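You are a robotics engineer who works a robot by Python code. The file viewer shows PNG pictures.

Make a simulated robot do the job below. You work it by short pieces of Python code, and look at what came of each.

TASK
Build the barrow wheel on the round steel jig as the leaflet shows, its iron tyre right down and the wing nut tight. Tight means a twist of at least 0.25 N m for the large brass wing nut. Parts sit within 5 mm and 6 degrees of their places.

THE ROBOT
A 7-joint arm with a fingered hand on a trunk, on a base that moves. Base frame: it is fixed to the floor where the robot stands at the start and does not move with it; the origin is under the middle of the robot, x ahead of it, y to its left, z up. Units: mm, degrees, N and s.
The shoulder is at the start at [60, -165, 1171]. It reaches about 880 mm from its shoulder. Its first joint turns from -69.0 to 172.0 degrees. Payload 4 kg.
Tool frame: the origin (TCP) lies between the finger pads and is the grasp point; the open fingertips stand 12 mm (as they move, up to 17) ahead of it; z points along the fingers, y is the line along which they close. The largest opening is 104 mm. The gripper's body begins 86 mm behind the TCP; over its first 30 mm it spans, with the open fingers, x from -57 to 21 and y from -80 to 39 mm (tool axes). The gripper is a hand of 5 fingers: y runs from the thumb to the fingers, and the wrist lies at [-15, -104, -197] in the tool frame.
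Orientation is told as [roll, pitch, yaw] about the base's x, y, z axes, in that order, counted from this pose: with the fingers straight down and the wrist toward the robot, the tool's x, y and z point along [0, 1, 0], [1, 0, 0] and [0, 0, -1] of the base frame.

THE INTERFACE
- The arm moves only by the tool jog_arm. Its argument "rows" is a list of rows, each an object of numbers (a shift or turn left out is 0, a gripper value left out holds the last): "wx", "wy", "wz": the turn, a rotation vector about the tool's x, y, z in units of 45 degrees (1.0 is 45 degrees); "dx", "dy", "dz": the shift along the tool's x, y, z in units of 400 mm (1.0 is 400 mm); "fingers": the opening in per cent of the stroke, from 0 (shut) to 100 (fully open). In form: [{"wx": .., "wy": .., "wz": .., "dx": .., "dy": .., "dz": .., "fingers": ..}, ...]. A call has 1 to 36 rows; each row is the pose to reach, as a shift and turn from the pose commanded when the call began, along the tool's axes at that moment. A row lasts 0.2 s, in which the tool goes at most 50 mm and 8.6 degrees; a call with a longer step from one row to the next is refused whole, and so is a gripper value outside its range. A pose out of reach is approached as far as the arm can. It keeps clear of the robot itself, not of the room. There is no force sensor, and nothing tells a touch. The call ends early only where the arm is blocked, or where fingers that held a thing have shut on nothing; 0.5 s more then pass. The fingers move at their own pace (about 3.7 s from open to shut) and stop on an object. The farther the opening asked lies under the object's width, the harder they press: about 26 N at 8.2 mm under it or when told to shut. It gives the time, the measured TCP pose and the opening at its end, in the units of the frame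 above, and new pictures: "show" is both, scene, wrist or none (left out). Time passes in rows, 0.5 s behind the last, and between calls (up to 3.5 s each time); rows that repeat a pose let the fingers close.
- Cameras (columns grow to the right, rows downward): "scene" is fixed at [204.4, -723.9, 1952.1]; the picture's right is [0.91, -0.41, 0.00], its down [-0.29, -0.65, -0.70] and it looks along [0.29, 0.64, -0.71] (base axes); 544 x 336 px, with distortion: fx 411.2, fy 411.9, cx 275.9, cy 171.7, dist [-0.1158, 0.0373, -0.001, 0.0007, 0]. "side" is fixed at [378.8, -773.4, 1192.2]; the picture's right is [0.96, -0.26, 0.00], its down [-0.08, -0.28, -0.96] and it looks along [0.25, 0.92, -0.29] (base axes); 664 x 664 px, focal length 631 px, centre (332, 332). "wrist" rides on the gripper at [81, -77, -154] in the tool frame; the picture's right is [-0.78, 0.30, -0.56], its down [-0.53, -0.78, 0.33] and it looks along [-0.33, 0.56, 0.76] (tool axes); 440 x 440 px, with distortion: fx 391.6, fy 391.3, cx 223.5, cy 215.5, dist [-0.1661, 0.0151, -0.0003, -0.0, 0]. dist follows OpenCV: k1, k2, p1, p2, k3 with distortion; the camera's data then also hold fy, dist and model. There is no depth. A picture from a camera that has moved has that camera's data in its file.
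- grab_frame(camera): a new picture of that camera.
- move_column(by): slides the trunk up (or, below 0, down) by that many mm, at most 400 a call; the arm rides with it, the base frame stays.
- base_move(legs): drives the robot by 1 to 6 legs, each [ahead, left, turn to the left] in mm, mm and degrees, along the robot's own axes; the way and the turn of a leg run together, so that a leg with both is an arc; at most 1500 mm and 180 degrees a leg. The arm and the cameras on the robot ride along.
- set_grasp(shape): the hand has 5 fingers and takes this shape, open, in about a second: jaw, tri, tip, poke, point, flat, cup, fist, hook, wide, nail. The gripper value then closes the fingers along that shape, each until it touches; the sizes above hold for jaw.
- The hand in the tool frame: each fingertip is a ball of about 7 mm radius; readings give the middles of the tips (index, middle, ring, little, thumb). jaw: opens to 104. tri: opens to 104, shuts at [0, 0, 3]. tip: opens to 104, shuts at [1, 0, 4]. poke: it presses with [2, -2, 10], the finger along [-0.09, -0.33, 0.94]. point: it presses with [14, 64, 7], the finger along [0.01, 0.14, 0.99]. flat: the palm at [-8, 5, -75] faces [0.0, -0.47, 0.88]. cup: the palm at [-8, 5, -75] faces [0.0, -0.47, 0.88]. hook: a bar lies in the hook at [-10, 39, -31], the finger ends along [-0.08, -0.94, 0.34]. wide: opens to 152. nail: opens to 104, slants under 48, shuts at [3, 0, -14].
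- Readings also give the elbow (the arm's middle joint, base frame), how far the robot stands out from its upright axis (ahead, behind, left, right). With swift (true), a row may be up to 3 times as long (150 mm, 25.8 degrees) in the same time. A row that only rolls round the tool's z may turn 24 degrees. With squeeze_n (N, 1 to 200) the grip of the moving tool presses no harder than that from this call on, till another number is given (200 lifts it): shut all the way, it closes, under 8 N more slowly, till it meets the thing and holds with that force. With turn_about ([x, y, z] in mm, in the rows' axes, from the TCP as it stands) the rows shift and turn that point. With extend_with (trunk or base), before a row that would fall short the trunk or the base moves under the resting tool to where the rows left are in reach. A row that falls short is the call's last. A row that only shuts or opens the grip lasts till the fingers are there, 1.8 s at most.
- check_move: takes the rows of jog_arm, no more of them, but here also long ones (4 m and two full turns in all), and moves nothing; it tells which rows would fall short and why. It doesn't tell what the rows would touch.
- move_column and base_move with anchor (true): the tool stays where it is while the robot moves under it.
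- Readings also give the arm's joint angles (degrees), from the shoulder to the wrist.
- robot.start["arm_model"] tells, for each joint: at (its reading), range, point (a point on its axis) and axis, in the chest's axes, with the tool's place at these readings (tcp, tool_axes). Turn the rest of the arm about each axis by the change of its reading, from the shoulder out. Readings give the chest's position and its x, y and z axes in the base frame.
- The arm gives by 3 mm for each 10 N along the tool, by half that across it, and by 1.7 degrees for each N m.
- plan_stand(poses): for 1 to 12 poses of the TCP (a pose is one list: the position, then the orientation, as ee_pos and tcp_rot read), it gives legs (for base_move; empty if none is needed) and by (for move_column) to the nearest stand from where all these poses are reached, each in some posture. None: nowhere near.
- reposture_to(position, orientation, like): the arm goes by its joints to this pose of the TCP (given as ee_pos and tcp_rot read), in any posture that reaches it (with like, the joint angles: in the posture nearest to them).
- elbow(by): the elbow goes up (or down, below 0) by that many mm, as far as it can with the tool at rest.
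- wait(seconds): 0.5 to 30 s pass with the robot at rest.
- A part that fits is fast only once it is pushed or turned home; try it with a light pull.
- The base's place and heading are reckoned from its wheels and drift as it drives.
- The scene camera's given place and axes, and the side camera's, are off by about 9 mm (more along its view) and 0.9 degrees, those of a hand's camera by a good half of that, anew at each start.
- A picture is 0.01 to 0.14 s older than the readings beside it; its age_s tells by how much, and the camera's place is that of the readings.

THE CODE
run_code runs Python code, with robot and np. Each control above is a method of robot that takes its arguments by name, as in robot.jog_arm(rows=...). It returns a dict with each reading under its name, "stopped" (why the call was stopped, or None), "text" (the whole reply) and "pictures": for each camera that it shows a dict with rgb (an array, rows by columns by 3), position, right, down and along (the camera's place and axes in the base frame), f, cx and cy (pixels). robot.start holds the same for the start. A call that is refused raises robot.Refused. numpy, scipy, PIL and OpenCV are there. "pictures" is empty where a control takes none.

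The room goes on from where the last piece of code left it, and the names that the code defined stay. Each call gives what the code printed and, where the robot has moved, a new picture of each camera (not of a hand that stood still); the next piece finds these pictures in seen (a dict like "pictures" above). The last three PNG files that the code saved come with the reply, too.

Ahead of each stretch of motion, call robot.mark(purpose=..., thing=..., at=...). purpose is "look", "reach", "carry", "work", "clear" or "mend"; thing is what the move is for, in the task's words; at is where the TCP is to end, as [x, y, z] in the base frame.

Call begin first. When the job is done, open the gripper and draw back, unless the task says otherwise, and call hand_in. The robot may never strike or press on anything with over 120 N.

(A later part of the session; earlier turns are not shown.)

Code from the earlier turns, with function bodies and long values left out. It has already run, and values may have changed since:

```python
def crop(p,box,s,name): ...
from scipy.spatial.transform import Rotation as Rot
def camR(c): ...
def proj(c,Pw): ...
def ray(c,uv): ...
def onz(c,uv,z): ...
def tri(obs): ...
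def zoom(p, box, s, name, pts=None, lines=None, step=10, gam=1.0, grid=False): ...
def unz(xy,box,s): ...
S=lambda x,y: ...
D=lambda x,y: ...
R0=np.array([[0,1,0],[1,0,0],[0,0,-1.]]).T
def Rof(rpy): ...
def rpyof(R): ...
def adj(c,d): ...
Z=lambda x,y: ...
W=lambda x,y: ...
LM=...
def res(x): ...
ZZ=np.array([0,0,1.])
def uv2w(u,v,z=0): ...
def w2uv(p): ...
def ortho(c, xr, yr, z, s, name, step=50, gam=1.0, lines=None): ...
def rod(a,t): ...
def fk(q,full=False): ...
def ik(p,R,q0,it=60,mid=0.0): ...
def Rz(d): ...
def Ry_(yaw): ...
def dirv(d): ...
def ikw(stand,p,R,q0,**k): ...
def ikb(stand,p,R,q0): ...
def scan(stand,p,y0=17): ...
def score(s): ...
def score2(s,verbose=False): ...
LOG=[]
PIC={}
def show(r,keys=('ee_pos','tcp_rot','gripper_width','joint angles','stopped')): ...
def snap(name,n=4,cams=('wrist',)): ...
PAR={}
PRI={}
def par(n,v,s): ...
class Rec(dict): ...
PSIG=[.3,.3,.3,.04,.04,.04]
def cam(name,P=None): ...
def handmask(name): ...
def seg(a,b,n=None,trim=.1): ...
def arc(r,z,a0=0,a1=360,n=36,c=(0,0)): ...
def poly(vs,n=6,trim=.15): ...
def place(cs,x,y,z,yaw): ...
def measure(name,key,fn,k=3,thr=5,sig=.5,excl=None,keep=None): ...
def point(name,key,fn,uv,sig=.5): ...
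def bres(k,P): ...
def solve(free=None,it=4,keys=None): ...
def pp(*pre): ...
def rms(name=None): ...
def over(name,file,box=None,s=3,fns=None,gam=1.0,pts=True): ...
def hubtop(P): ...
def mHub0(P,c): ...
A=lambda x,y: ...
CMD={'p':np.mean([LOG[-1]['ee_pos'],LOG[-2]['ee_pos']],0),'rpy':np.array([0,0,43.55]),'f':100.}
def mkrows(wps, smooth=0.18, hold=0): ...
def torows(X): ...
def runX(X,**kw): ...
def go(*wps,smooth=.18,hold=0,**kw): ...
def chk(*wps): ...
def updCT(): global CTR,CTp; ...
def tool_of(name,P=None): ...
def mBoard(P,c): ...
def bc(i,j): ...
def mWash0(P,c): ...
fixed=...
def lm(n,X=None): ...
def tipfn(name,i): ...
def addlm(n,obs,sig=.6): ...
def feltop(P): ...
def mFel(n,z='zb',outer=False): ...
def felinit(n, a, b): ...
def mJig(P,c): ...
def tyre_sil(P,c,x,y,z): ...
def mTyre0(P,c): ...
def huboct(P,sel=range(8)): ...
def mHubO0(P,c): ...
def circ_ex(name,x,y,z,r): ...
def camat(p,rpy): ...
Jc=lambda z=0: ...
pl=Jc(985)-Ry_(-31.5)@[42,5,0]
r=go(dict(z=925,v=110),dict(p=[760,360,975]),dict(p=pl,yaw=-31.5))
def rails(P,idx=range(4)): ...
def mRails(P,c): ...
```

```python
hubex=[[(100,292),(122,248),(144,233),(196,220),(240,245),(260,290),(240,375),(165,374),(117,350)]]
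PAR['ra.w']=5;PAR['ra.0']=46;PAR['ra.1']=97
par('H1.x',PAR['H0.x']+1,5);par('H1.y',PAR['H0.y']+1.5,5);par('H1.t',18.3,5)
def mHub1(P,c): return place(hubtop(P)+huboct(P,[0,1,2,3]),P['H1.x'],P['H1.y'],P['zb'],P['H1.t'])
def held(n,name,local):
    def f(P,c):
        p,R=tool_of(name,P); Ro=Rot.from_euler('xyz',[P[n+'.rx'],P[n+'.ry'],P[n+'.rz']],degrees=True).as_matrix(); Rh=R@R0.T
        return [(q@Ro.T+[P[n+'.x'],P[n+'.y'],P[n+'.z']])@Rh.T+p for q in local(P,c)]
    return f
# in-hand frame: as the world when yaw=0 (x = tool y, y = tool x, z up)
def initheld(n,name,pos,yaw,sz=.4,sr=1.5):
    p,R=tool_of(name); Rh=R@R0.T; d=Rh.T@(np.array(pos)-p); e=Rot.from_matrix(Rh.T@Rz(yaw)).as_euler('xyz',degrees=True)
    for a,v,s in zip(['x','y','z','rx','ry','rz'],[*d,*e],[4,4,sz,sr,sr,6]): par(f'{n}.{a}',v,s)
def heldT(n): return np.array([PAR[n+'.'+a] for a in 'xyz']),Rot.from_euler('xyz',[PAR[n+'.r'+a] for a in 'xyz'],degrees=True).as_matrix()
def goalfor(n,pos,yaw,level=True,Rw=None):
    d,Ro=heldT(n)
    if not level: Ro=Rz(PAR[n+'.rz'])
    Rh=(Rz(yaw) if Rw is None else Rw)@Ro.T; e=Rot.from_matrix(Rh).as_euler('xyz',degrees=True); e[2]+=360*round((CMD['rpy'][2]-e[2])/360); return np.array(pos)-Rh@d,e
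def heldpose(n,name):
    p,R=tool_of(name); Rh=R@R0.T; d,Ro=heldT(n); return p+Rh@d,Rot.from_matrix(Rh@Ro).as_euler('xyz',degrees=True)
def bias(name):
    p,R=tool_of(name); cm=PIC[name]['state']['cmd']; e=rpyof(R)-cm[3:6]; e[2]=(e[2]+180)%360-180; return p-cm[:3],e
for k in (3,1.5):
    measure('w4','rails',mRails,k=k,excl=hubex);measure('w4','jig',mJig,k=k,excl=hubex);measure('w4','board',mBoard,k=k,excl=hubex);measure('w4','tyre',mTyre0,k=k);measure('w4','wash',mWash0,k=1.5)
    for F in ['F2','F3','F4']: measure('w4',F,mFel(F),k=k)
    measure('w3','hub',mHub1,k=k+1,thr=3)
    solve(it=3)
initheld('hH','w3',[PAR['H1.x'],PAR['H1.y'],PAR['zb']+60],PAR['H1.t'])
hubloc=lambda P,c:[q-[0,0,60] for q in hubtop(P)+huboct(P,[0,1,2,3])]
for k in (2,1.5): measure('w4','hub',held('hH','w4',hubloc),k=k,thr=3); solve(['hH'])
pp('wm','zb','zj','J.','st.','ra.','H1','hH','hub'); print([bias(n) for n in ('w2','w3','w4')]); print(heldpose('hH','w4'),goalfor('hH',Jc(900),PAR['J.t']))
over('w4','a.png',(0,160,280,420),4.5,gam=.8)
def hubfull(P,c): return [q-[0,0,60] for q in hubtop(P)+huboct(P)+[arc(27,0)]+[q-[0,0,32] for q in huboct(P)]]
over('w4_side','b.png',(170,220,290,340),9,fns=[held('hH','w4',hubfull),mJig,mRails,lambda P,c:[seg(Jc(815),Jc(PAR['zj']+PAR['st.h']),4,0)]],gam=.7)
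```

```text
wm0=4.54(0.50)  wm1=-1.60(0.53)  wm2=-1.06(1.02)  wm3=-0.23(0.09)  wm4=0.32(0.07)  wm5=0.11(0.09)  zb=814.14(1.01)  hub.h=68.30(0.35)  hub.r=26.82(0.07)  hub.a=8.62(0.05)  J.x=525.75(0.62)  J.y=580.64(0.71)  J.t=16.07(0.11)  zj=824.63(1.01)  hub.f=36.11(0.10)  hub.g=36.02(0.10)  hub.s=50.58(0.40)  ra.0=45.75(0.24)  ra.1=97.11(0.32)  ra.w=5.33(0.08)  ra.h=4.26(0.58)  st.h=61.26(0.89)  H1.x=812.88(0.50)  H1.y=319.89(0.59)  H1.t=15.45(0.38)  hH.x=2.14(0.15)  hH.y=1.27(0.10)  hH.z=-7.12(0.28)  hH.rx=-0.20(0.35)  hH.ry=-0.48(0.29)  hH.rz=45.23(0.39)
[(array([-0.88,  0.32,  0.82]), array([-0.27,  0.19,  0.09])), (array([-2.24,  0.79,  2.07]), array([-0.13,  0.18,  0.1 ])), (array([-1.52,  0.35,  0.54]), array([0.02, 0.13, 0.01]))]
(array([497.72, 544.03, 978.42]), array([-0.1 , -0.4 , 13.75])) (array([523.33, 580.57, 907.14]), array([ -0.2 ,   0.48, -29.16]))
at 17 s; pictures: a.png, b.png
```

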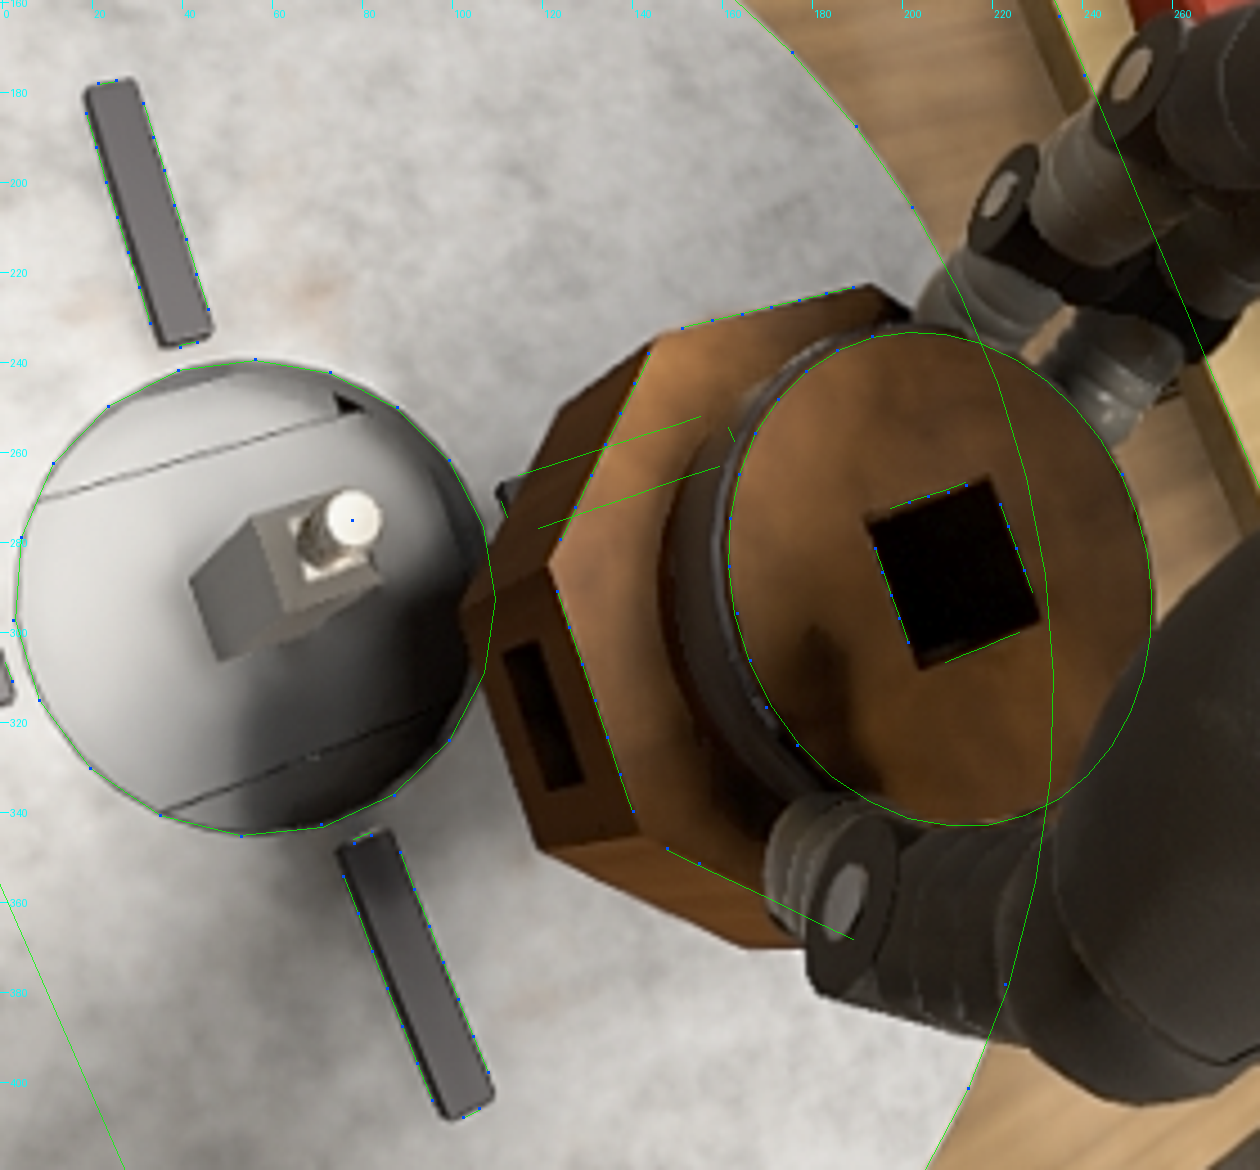

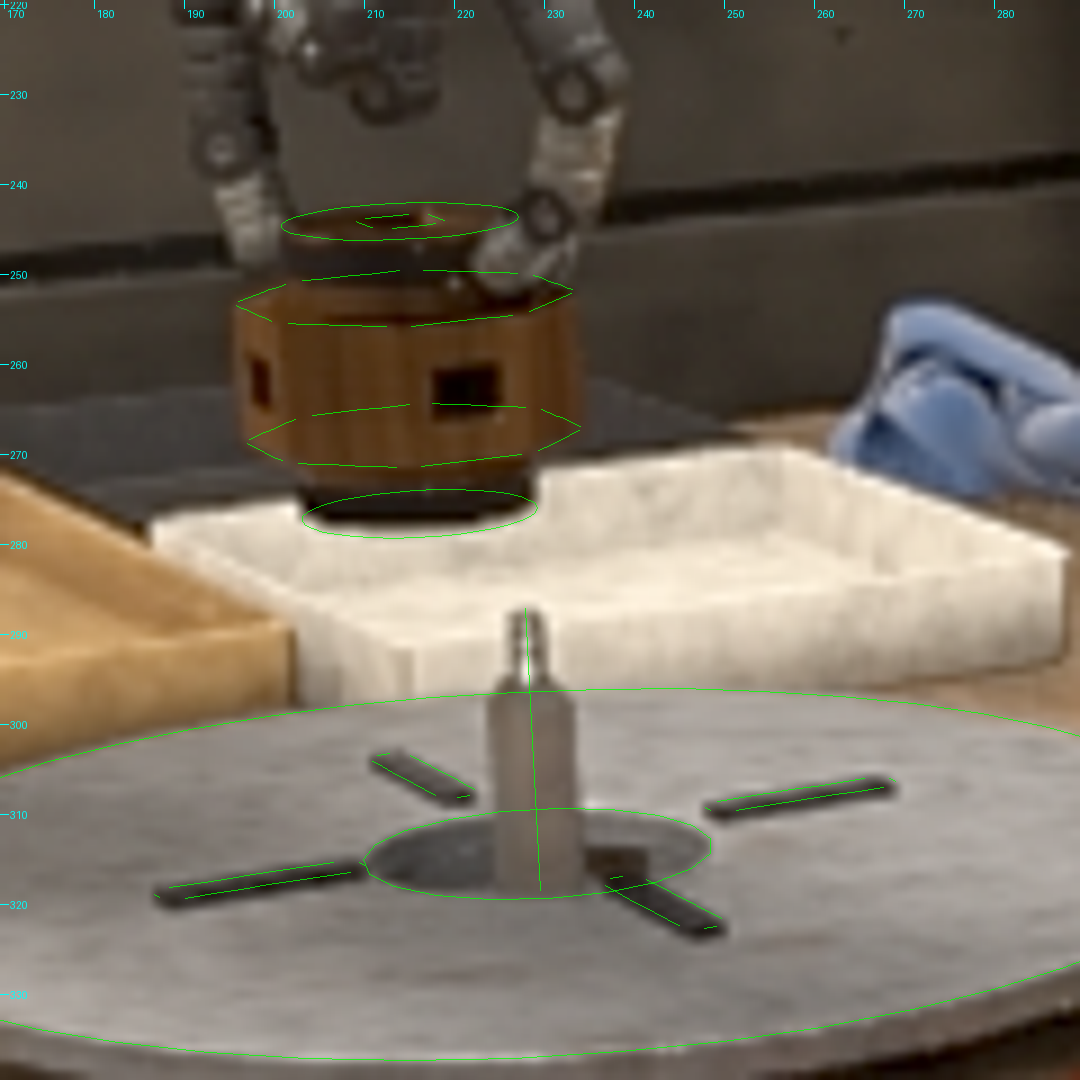

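```python
pg,eg=goalfor('hH',Jc(900),PAR['J.t']); bp,be=bias('w4'); pg=pg-bp*[1,1,0]; eg=eg*[.6,.6,1]-be*.5
robot.mark(purpose='carry',thing='hub',at=[pg[0],pg[1],869])
r=go(dict(p=[pg[0],pg[1],972],rpy=eg,v=80),dict(z=945,v=45),dict(z=922,v=22),dict(z=878,v=45),dict(z=867.5,v=15),hold=1)
snap('w5',cams=('wrist','side')); print(r['fingertips'])
def mHubJ(P,c): return place(hubtop(P)+huboct(P),P['HJ.x'],P['HJ.y'],P['HJ.z'],P['HJ.t'])
par('HJ.x',PAR['J.x'],2);par('HJ.y',PAR['J.y'],2);par('HJ.z',804,3);par('HJ.t',PAR['J.t'],3)
over('w5','a.png',fns=[held('hH','w5',hubloc),mJig,mRails],gam=.7)
over('w5_side','b.png',(170,240,290,340),9,fns=[mHubJ,mJig,mRails],gam=.7)
```

```text
t 21.9 cmd [524.85 580.22 867.5   -0.13   0.22 -29.17  40.  ] err [-1.35 -0.32  3.4 ] [ 0.13  0.18 -0.03] w 47.2 q [102.9, 12.9, -122.8, 102.9, -96.6, 92.9, -19.4] chest z 1170.6
["joints allow a turn about the tool's z of: [220.0, -120.0]"]
[[8.7, 33.3, 3.6], [-7.4, 31.7, 4.7], [-24.5, -4.8, -65.8], [-37.6, -4.3, -71.2], [-0.7, -30.9, 3.2]]
at 22 s; pictures: scene, wrist, side, a.png, b.png
```

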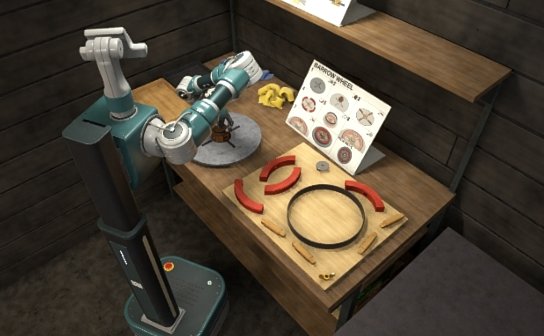

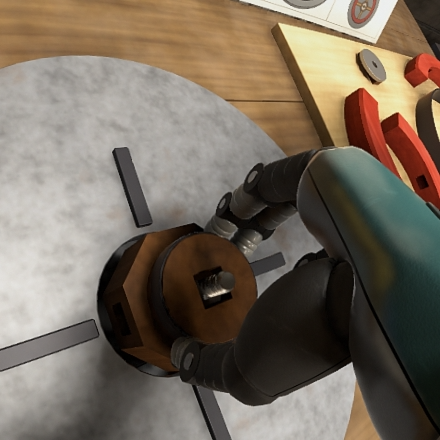

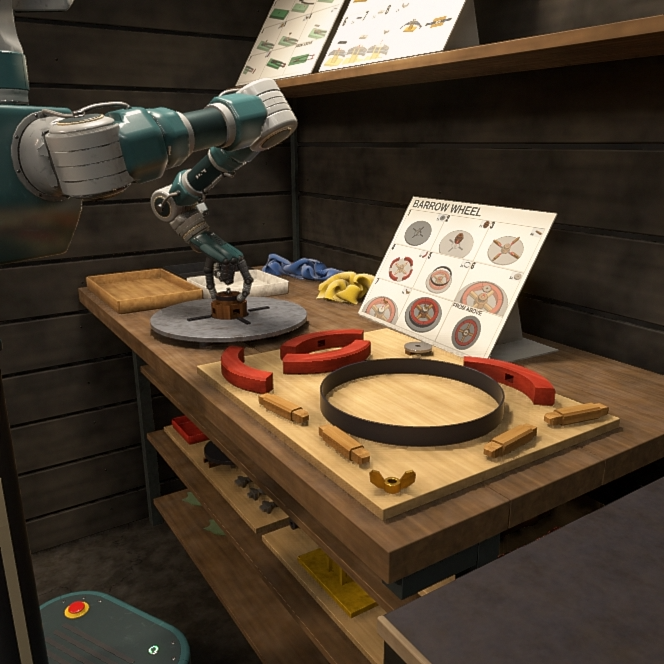

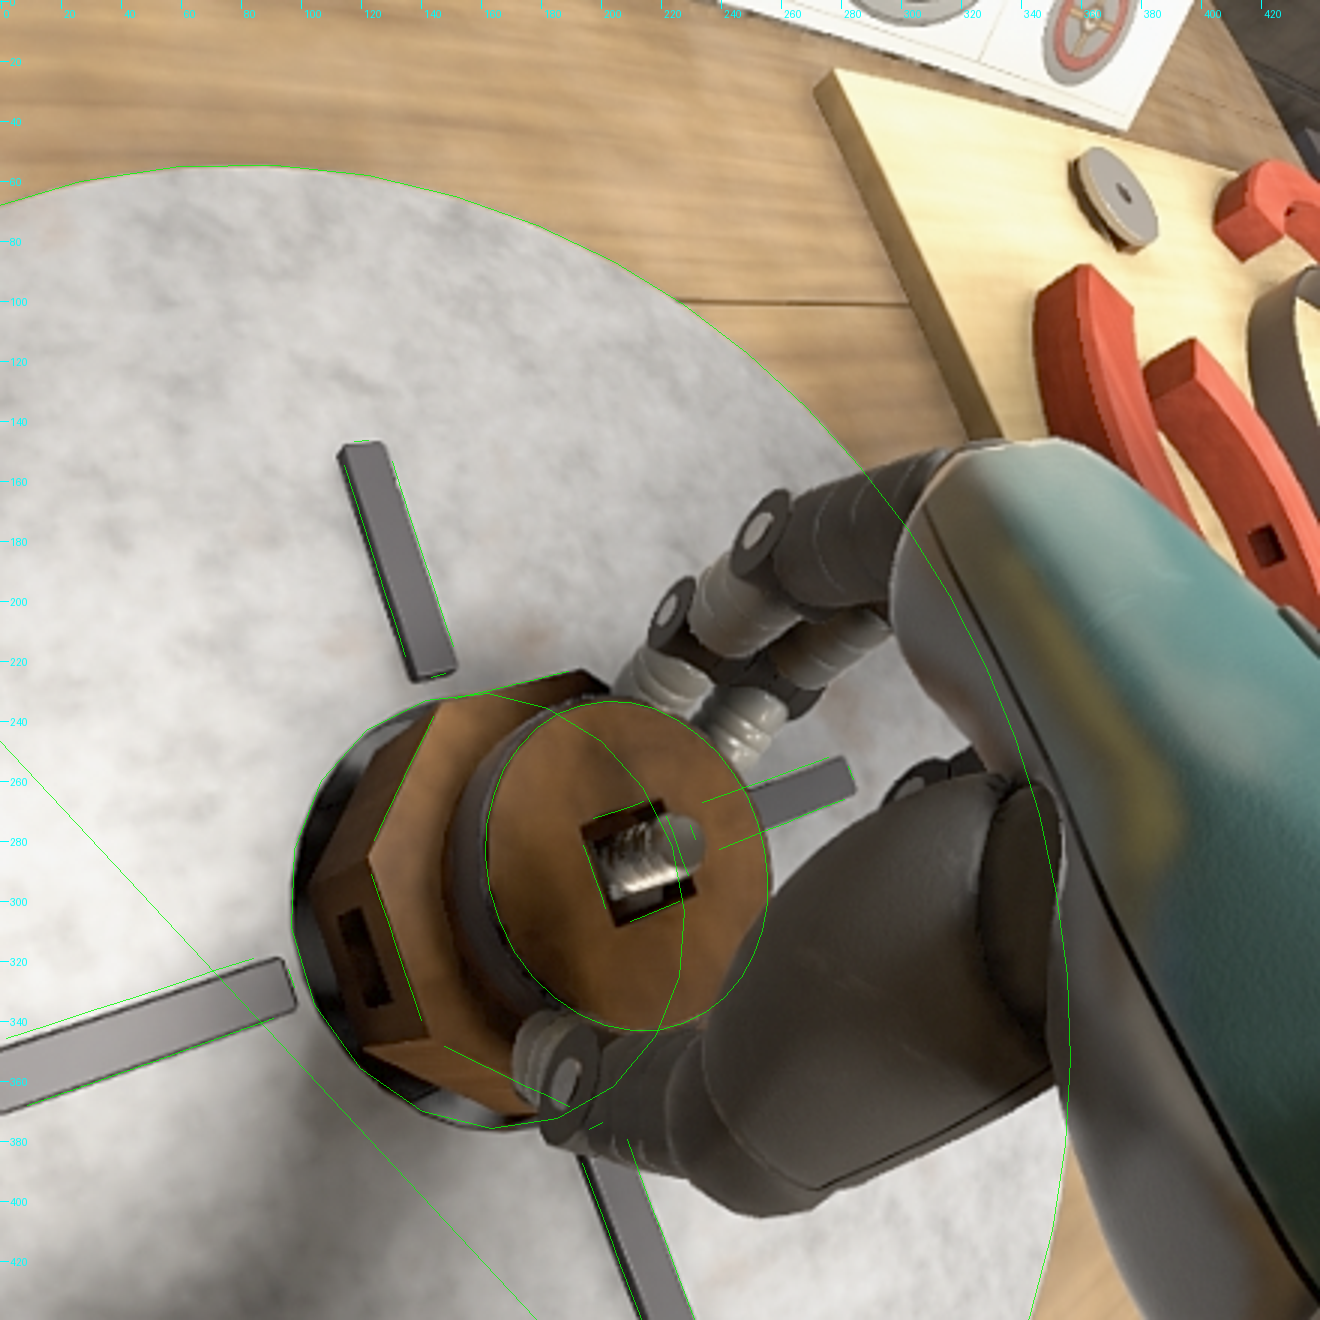

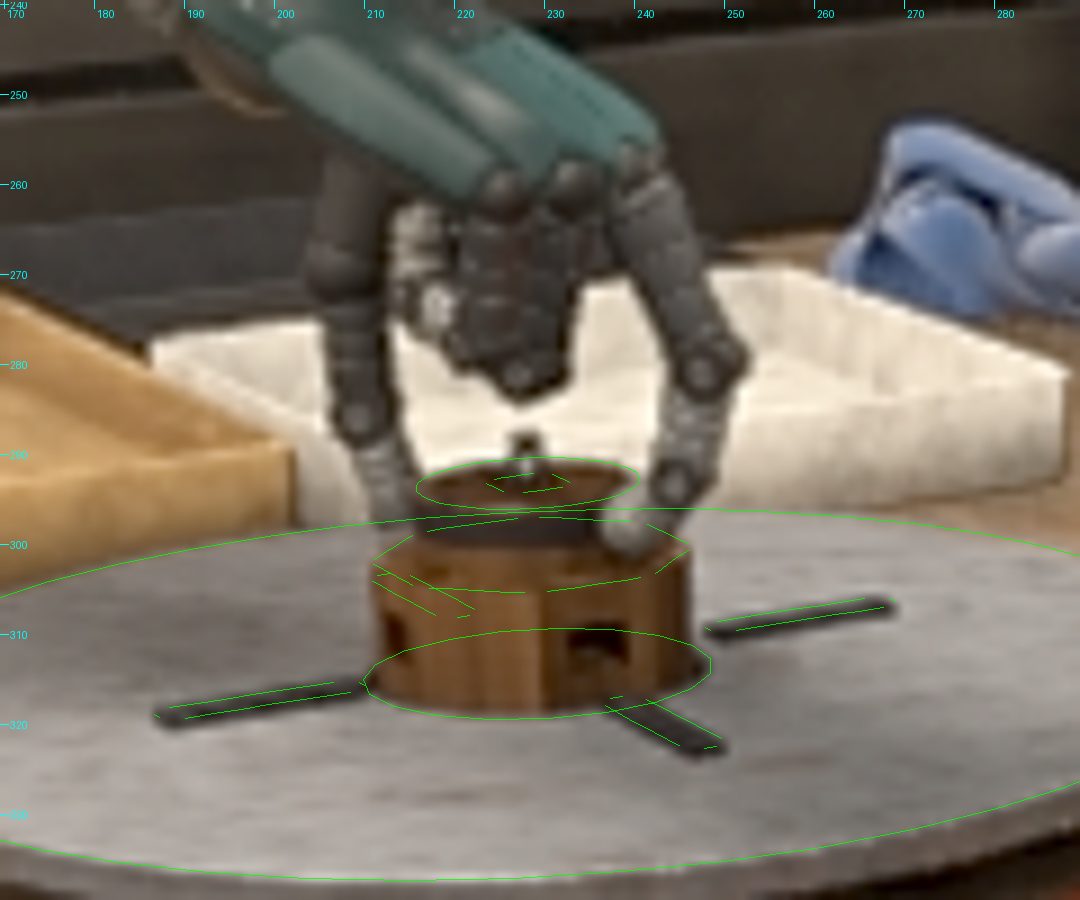

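```python
par('mo.w',8,2);par('mo.h',6,2);par('mo.z',34.5,2)
def mort(P,i):
    f,w,h,z=P['hub.f'],P['mo.w'],P['mo.h'],P['mo.z']; return [q@Rz(90*i).T for q in poly([(f,w,z+h),(f,-w,z+h),(f,-w,z-h),(f,w,z-h)],4,.25)]
def facing(P,c,n,angs,th=.15):
    o=np.array([P[n+'.x'],P[n+'.y'],840]); out=[]
    for i,a in enumerate(angs):
        d=dirv(P[n+'.t']+a); v=c['position']-o-36*d
        if v@d/np.linalg.norm(v)>th: out.append(i)
    return out
def mHubJv(name,n='HJ'):
    c=cam(name); oc=facing(PAR,c,n,np.arange(8)*45,-.3); mo=facing(PAR,c,n,np.arange(4)*90)
    return lambda P,c: place(hubtop(P)+huboct(P,oc)+sum([mort(P,i) for i in mo],[]),P[n+'.x'],P[n+'.y'],P['HJ.z'],P[n+'.t'])
par('st.r',4,1)
def mStud(P,c): return [arc(P['st.r'],P['zj']+P['st.h'],n=14,c=(P['J.x'],P['J.y']))]
for k in (4,2,1.5):
    measure('w5','rails',mRails,k=k,excl=hubex);measure('w5','jig',mJig,k=k,excl=hubex);measure('w5','board',mBoard,k=k,excl=hubex)
    for F in ['F2','F3']: measure('w5',F,mFel(F),k=min(k,2))
    measure('w5','hub',mHubJv('w5'),k=k,thr=3); measure('w4','studc',mStud,k=1.5);measure('w5','studc',mStud,k=k)
    solve(it=3)
pp('wm','zb','zj','J.','st.','ra.','HJ','mo','hub','fe.'); print(bias('w5')); print('mortise above plate',PAR['HJ.z']+PAR['mo.z']-PAR['zj'])
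over('w5','a.png',(60,200,290,400),5,gam=.7)
c=cam('s0_side'); cs_=cam('s0_scene'); zs=PAR['zb']+11
for n,a,b in [('S1',S(460,603),S(577,677)),('S2',S(616,713),S(724,815)),('S3',S(1029,665),S(946,766)),('S4',S(1168,575),S(1053,632))]:
    a,b=onz(cs_,[a,b],zs); m=(a+b)/2; t=np.degrees(np.arctan2(*(a-b)[1::-1])); print(n,m,t,np.linalg.norm(a-b)); par(n+'.x',m[0],8);par(n+'.y',m[1],8);par(n+'.t',t,8)
par('sp.b',32,2);par('sp.w',10,1.5);par('sp.h',8,1.5);par('sp.c',2.5,1);par('sp.l',52,3);par('sp.tw',8,1);par('sp.th',6,1);par('sp.tl',6,2);par('sp.tc',2,1)
from scipy.spatial import ConvexHull
def spoke_parts(P):
    b,w,h,c_,l,tw,th,tl,tc=[P['sp.'+k] for k in ['b','w','h','c','l','tw','th','tl','tc']]; SG=[(1,1),(1,-1),(-1,-1),(-1,1)]
    body=[(x,s*(w-c_),t*h) for x in (b,-b) for s,t in SG]+[(x,s*w,t*(h-c_)) for x in (b,-b) for s,t in SG]
    ten=lambda g:[(g*x,s*tw,t*th) for x in (b,l-tl) for s,t in SG]+[(g*l,s*(tw-tc),t*(th-tc)) for s,t in SG]
    return [np.array(body),np.array(ten(1)),np.array(ten(-1))]
def hull_edges(Vs):
    h=ConvexHull(Vs); E={}
    for f,(s,nb) in enumerate(zip(h.simplices,h.neighbors)):
        for k in range(3):
            if h.equations[f,:3]@h.equations[nb[k],:3]<.999: E[tuple(sorted(np.delete(s,k)))]=(h.equations[f],h.equations[nb[k]])
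    return E,h.equations
def occluded(X,o,eqs):
    d=o-X; L=np.linalg.norm(d,axis=1,keepdims=True); d=d/L; num=-(X@eqs[:,:3].T+eqs[:,3]+.15); den=d@eqs[:,:3].T
    with np.errstate(all='ignore'): t=num/den
    t0=np.where(den<0,t,-1e9).max(1); t1=np.where(den>0,t,1e9).min(1); return (t1>np.maximum(t0,0)+1e-3)
def solid(name,partsfn,occ=(),px=4,minang=25):
    # edges of convex parts that the camera sees; returns a model function
    c=cam(name); o=c['position']; parts=partsfn(PAR,c); HE=[hull_edges(v) for v in parts]; EQ=[e for _,e in HE]+[ConvexHull(v).equations for v in occ]; sel=[]
    for pi,(E,_) in enumerate(HE):
        for (i,j),(e1,e2) in E.items():
            a,b=parts[pi][i],parts[pi][j]; dist=np.linalg.norm(o-a); v1=(e1[:3]@o+e1[3])/dist; v2=(e2[:3]@o+e2[3])/dist
            if v1<0 and v2<0: continue
            if v1>0 and v2>0 and (e1[:3]@e2[:3]>np.cos(np.radians(minang)) or min(v1,v2)<.08): continue
            L=np.linalg.norm(np.diff(proj(c,[a,b]),axis=0))
            if L<5 or L>2000: continue
            t=np.linspace(2/L,1-2/L,max(2,min(14,int(L/px)))); X=a+(b-a)*t[:,None]; ok=np.ones(len(t),bool)
            for q,eq in enumerate(EQ):
                if q!=pi: ok&=~occluded(X,o,eq)
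            if ok.sum()>=2: sel.append((pi,i,j,t[ok][:,None]))
    def f(P,c):
        ps=partsfn(P,c); return [ps[pi][i]+(ps[pi][j]-ps[pi][i])*t for pi,i,j,t in sel]
    return f
def pSp(n): return lambda P,c: place(spoke_parts(P),P[n+'.x'],P[n+'.y'],P['zb']+P['sp.h'],P[n+'.t'])
for k in (3,2,1.25,1):
    for n in ['S1','S2','S3','S4']: measure('s0_side',n,solid('s0_side',pSp(n)),k=k); measure('s0_scene',n,solid('s0_scene',pSp(n),minang=100),k=min(k,1.5))
    solve(['S1','S2','S3','S4']+(['sp.'] if k<3 else []))
pp('S','sp.')
over('s0_side','b.png',(245,380,385,480),9); over('s0_side','c.png',(475,390,620,470),9)
```

```text
wm0=4.68(0.43)  wm1=-1.54(0.45)  wm2=-1.38(0.66)  wm3=-0.19(0.07)  wm4=0.30(0.06)  wm5=0.15(0.07)  zb=814.09(0.56)  hub.h=68.52(0.31)  hub.r=26.81(0.07)  hub.a=8.64(0.04)  fe.ri=101.49(0.83)  fe.ro=126.96(3.00)  fe.h=28.13(0.14)  fe.a=44.52(0.32)  J.x=525.62(0.49)  J.y=580.77(0.57)  J.t=16.05(0.09)  zj=824.94(0.58)  hub.f=36.10(0.09)  hub.g=36.09(0.09)  hub.s=50.79(0.35)  ra.0=45.64(0.14)  ra.1=97.42(0.24)  ra.w=5.37(0.05)  ra.h=3.59(0.31)  st.h=61.10(0.31)  HJ.x=525.36(0.51)  HJ.y=580.58(0.56)  HJ.z=804.70(0.66)  HJ.t=16.10(0.19)  mo.w=8.28(0.09)  mo.h=6.42(0.30)  mo.z=34.70(0.49)  st.r=4.09(0.07)
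(array([-1.9 ,  0.47,  4.04]), array([ 0.11,  0.17, -0.02]))
mortise above plate 14.460070786794631
S1 [529.35  53.54 825.09] 117.30365977592847 101.48187141840826
S2 [577.36 -78.21 825.09] 105.61525724909629 102.98317339370111
S3 [ 786.6  -134.33  825.09] 25.219871703972768 104.57291253969221
S4 [916.04 -92.49 825.09] 3.7012694227404777 102.99972046022827
S1.x=529.12(0.22)  S1.y=54.49(0.47)  S1.t=115.44(0.39)  S2.x=578.08(0.17)  S2.y=-78.07(0.41)  S2.t=104.57(0.28)  S3.x=786.38(0.32)  S3.y=-134.16(0.29)  S3.t=24.86(0.27)  S4.x=916.74(0.39)  S4.y=-91.61(0.28)  S4.t=4.33(0.39)  sp.b=32.10(0.25)  sp.w=11.31(0.11)  sp.h=9.13(0.09)  sp.c=3.03(0.11)  sp.l=51.66(0.29)  sp.tw=8.22(0.15)  sp.th=6.02(0.13)  sp.tl=5.90(1.96)  sp.tc=2.48(0.18)
at 22 s; pictures: a.png, b.png, c.png
```

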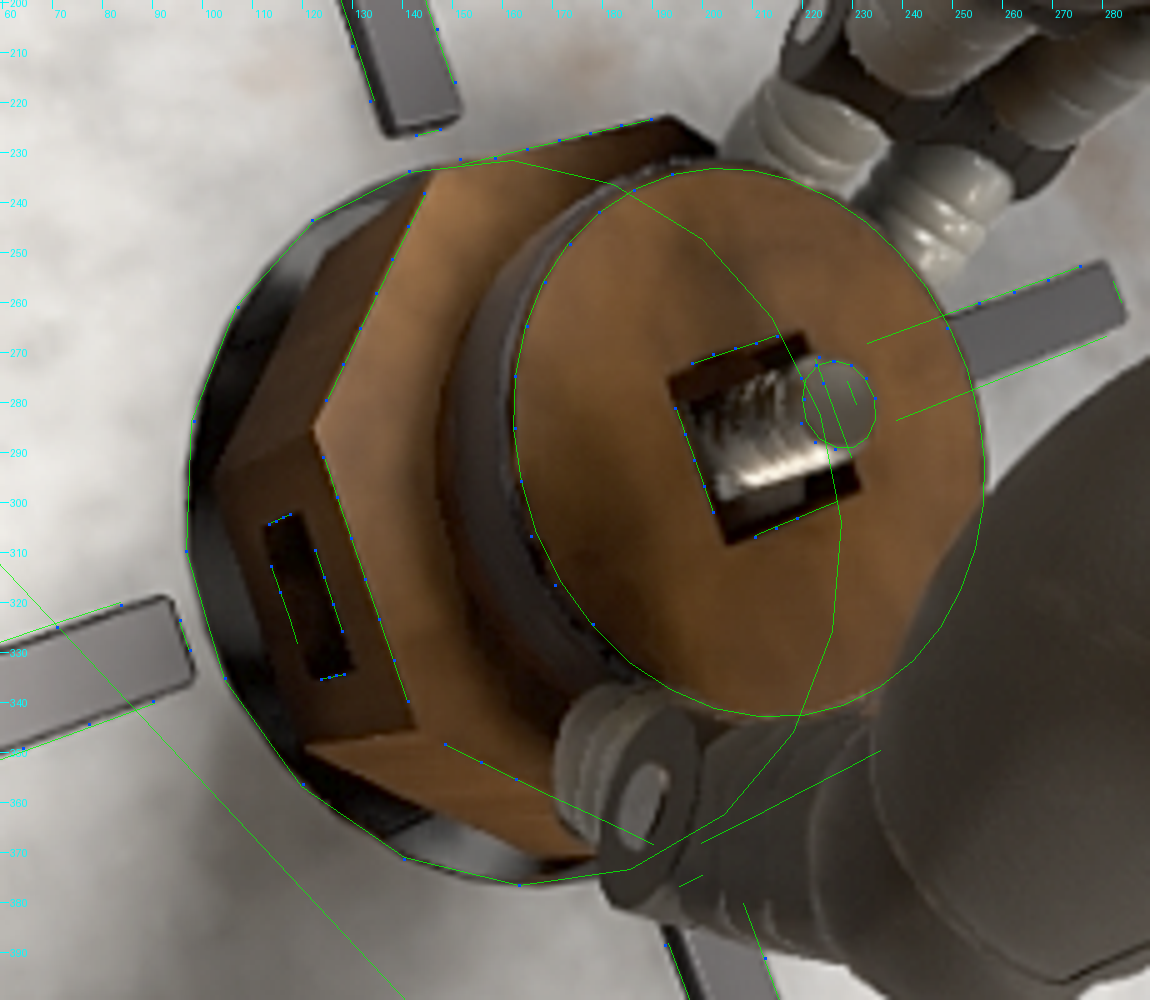

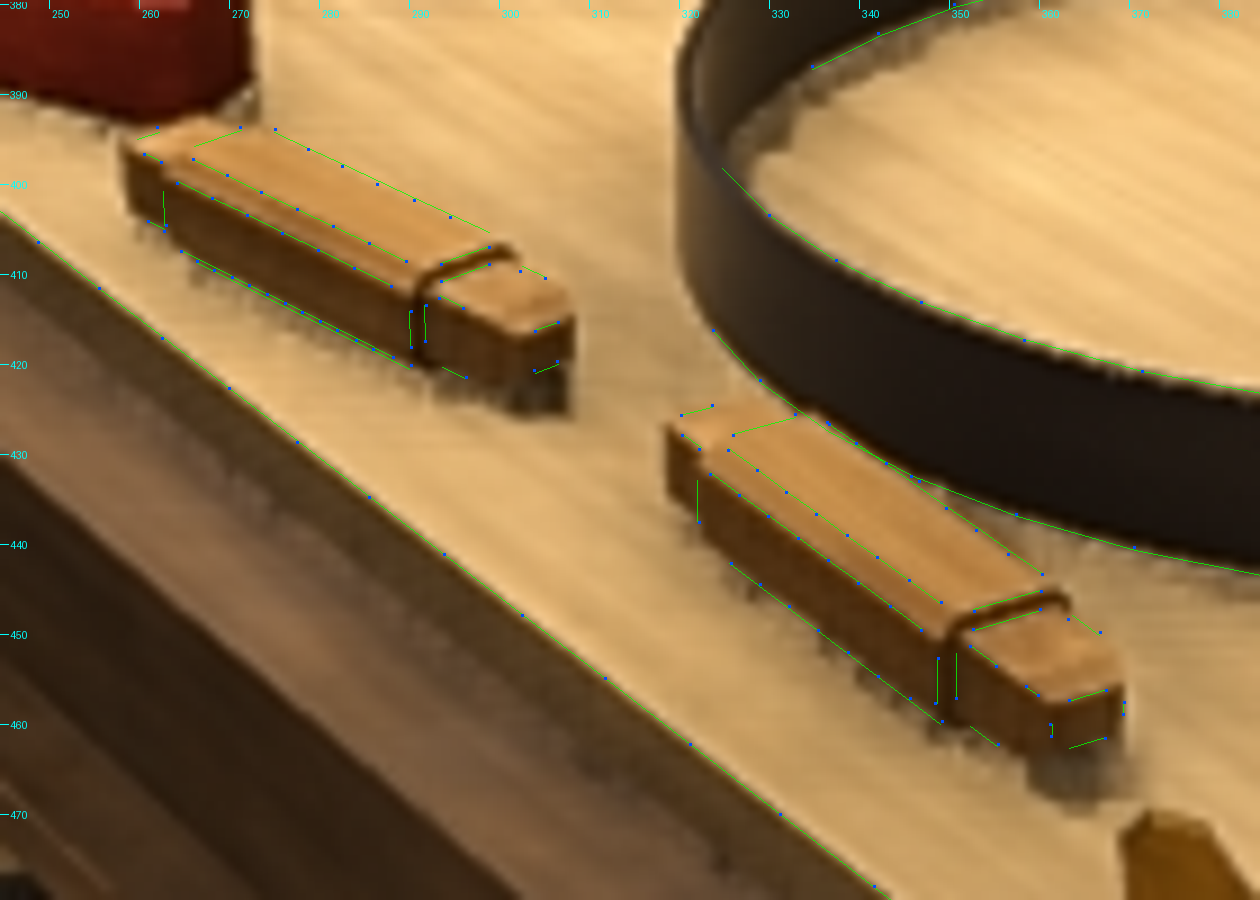

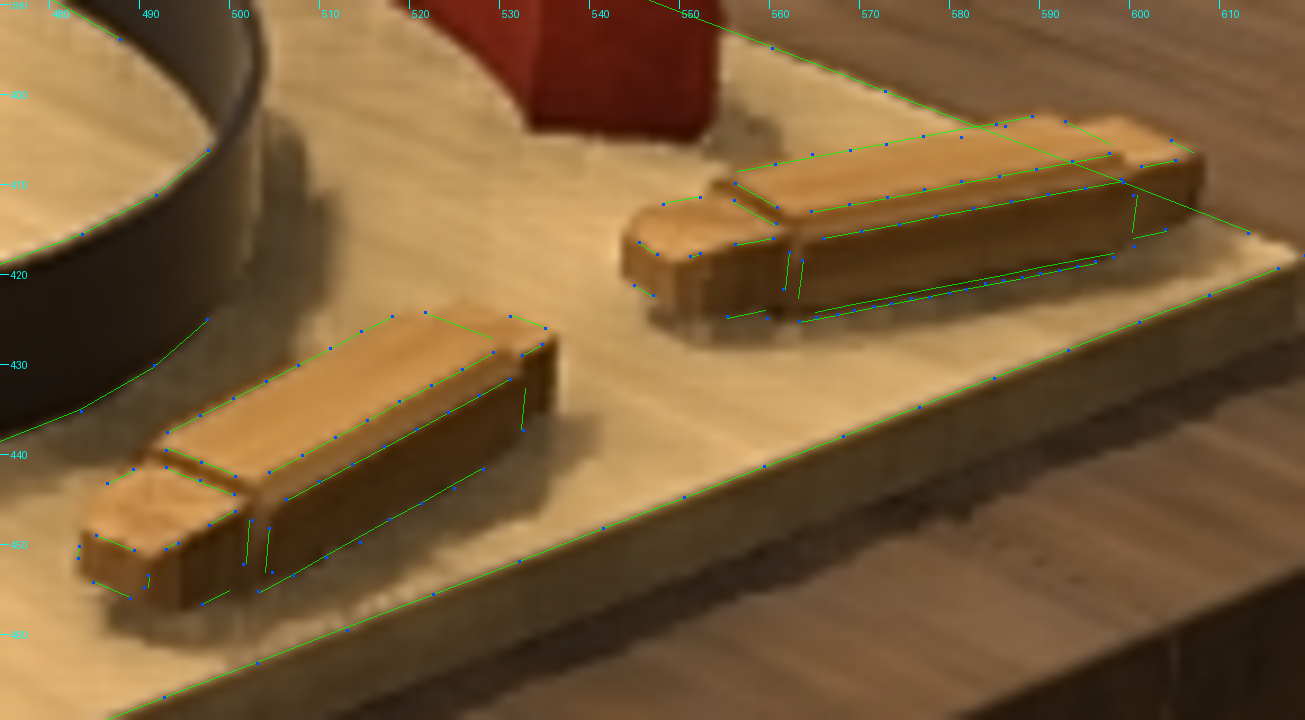

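```python
def spgrasp(n,psi0,off):
    t=PAR[n+'.t']+90; t+=180*round((psi0-t)/180)
    return np.array([PAR[n+'.x'],PAR[n+'.y'],PAR['zb']+13.3])+off*dirv(t+90),t
g,psi=spgrasp('S4',-85,-14); print(g,psi)
w=[dict(f=62),dict(z=925,v=120),dict(p=[620,430,965],yaw=-40,f=45),dict(p=g+[-25,45,110],yaw=psi),dict(p=g+[0,0,45])]
chk(*w,dict(p=g))
STAND=(*LOG[-1]['chest position'][:2],43.5)
for z in (1171,1120,1080): print(ikb((*STAND,z),g,Ry_(psi),[70,50,-95,40,-120,50,-90]))
```

```text
[902.78 -92.66 827.39] -85.6714973250453
every row is in reach
fingertips at the last pose, as now bent (base frame): [[913.0, -125.0, 825.0], [897.0, -125.0, 825.0], [877.0, -90.0, 895.0], [865.0, -91.0, 900.0], [900.0, -62.0, 826.0]]
(array([  59.34,   78.64,  -84.99,   40.13, -112.95,   72.42,  -79.43]), np.float64(0.004848083515148124))
(array([  65.66,   82.89,  -82.88,   45.66, -117.68,   79.13,  -81.1 ]), np.float64(0.006112093144619719))
(array([  71.5 ,   84.94,  -81.51,   48.14, -121.57,   84.47,  -83.54]), np.float64(0.007805469134684231))
at 22 s; pictures: scene, wrist, side
```

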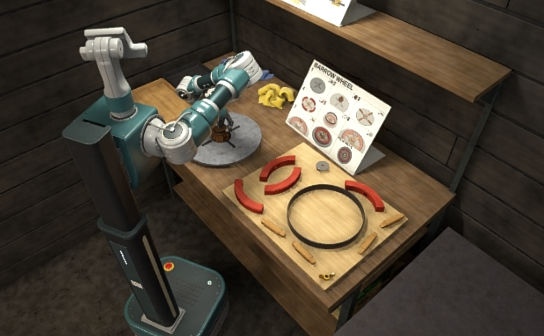

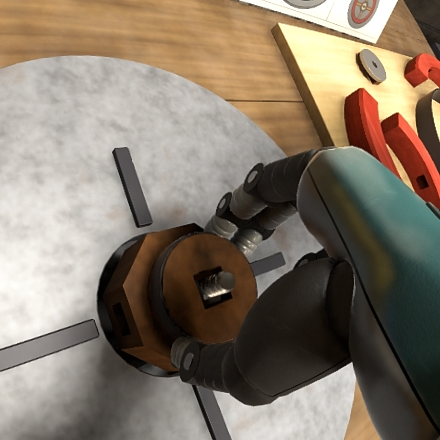

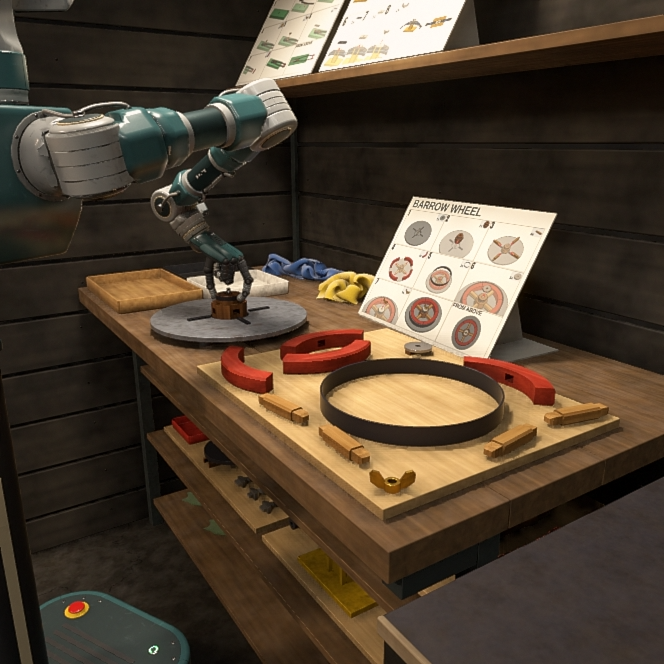

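```python
robot.mark(purpose='clear',thing='hub',at=[CMD['p'][0],CMD['p'][1],915])
r=go(dict(f=62,z=870),dict(t=.3),dict(z=915,v=120),smooth=.12)
snap('w6')
robot.mark(purpose='reach',thing='spoke',at=list(g))
r=go(dict(p=[600,450,955],yaw=-40,f=50),dict(p=g+[-25,45,100],yaw=psi,f=37),dict(p=g+[0,0,40],v=130))
snap('w7',cams=('wrist','side'))
over('w6','a.png',fns=[mHubJv('w6'),mJig,mRails,mStud],gam=.7)
over('w7','b.png',fns=[solid('w7',pSp('S4')),solid('w7',pSp('S3')),mBoard,mFel('F4')],gam=.7)
```

```text
t 24.9 cmd [524.85 580.22 915.    -0.13   0.22 -29.17  62.  ] err [-1.55  0.28  0.7 ] [ 0.03  0.18 -0.03] w 63.5 q [107.6, 14.5, -119.7, 104.8, -92.8, 96.1, -21.5] chest z 1170.7
["joints allow a turn about the tool's z of: [220.0, -120.0]"]
t 30.9 cmd [902.78 -92.66 867.39  -0.13   0.22 -85.67  37.  ] err [-0.98  0.06  1.41] [-0.37 -0.12  0.17] w 39.0 q [99.9, 82.8, -127.0, 48.5, -108.7, 75.5, -77.6] chest z 1170.4
["joints allow a turn about the tool's z of: [20.0, -80.0]"]
at 31 s; pictures: scene, wrist, side, a.png, b.png
```

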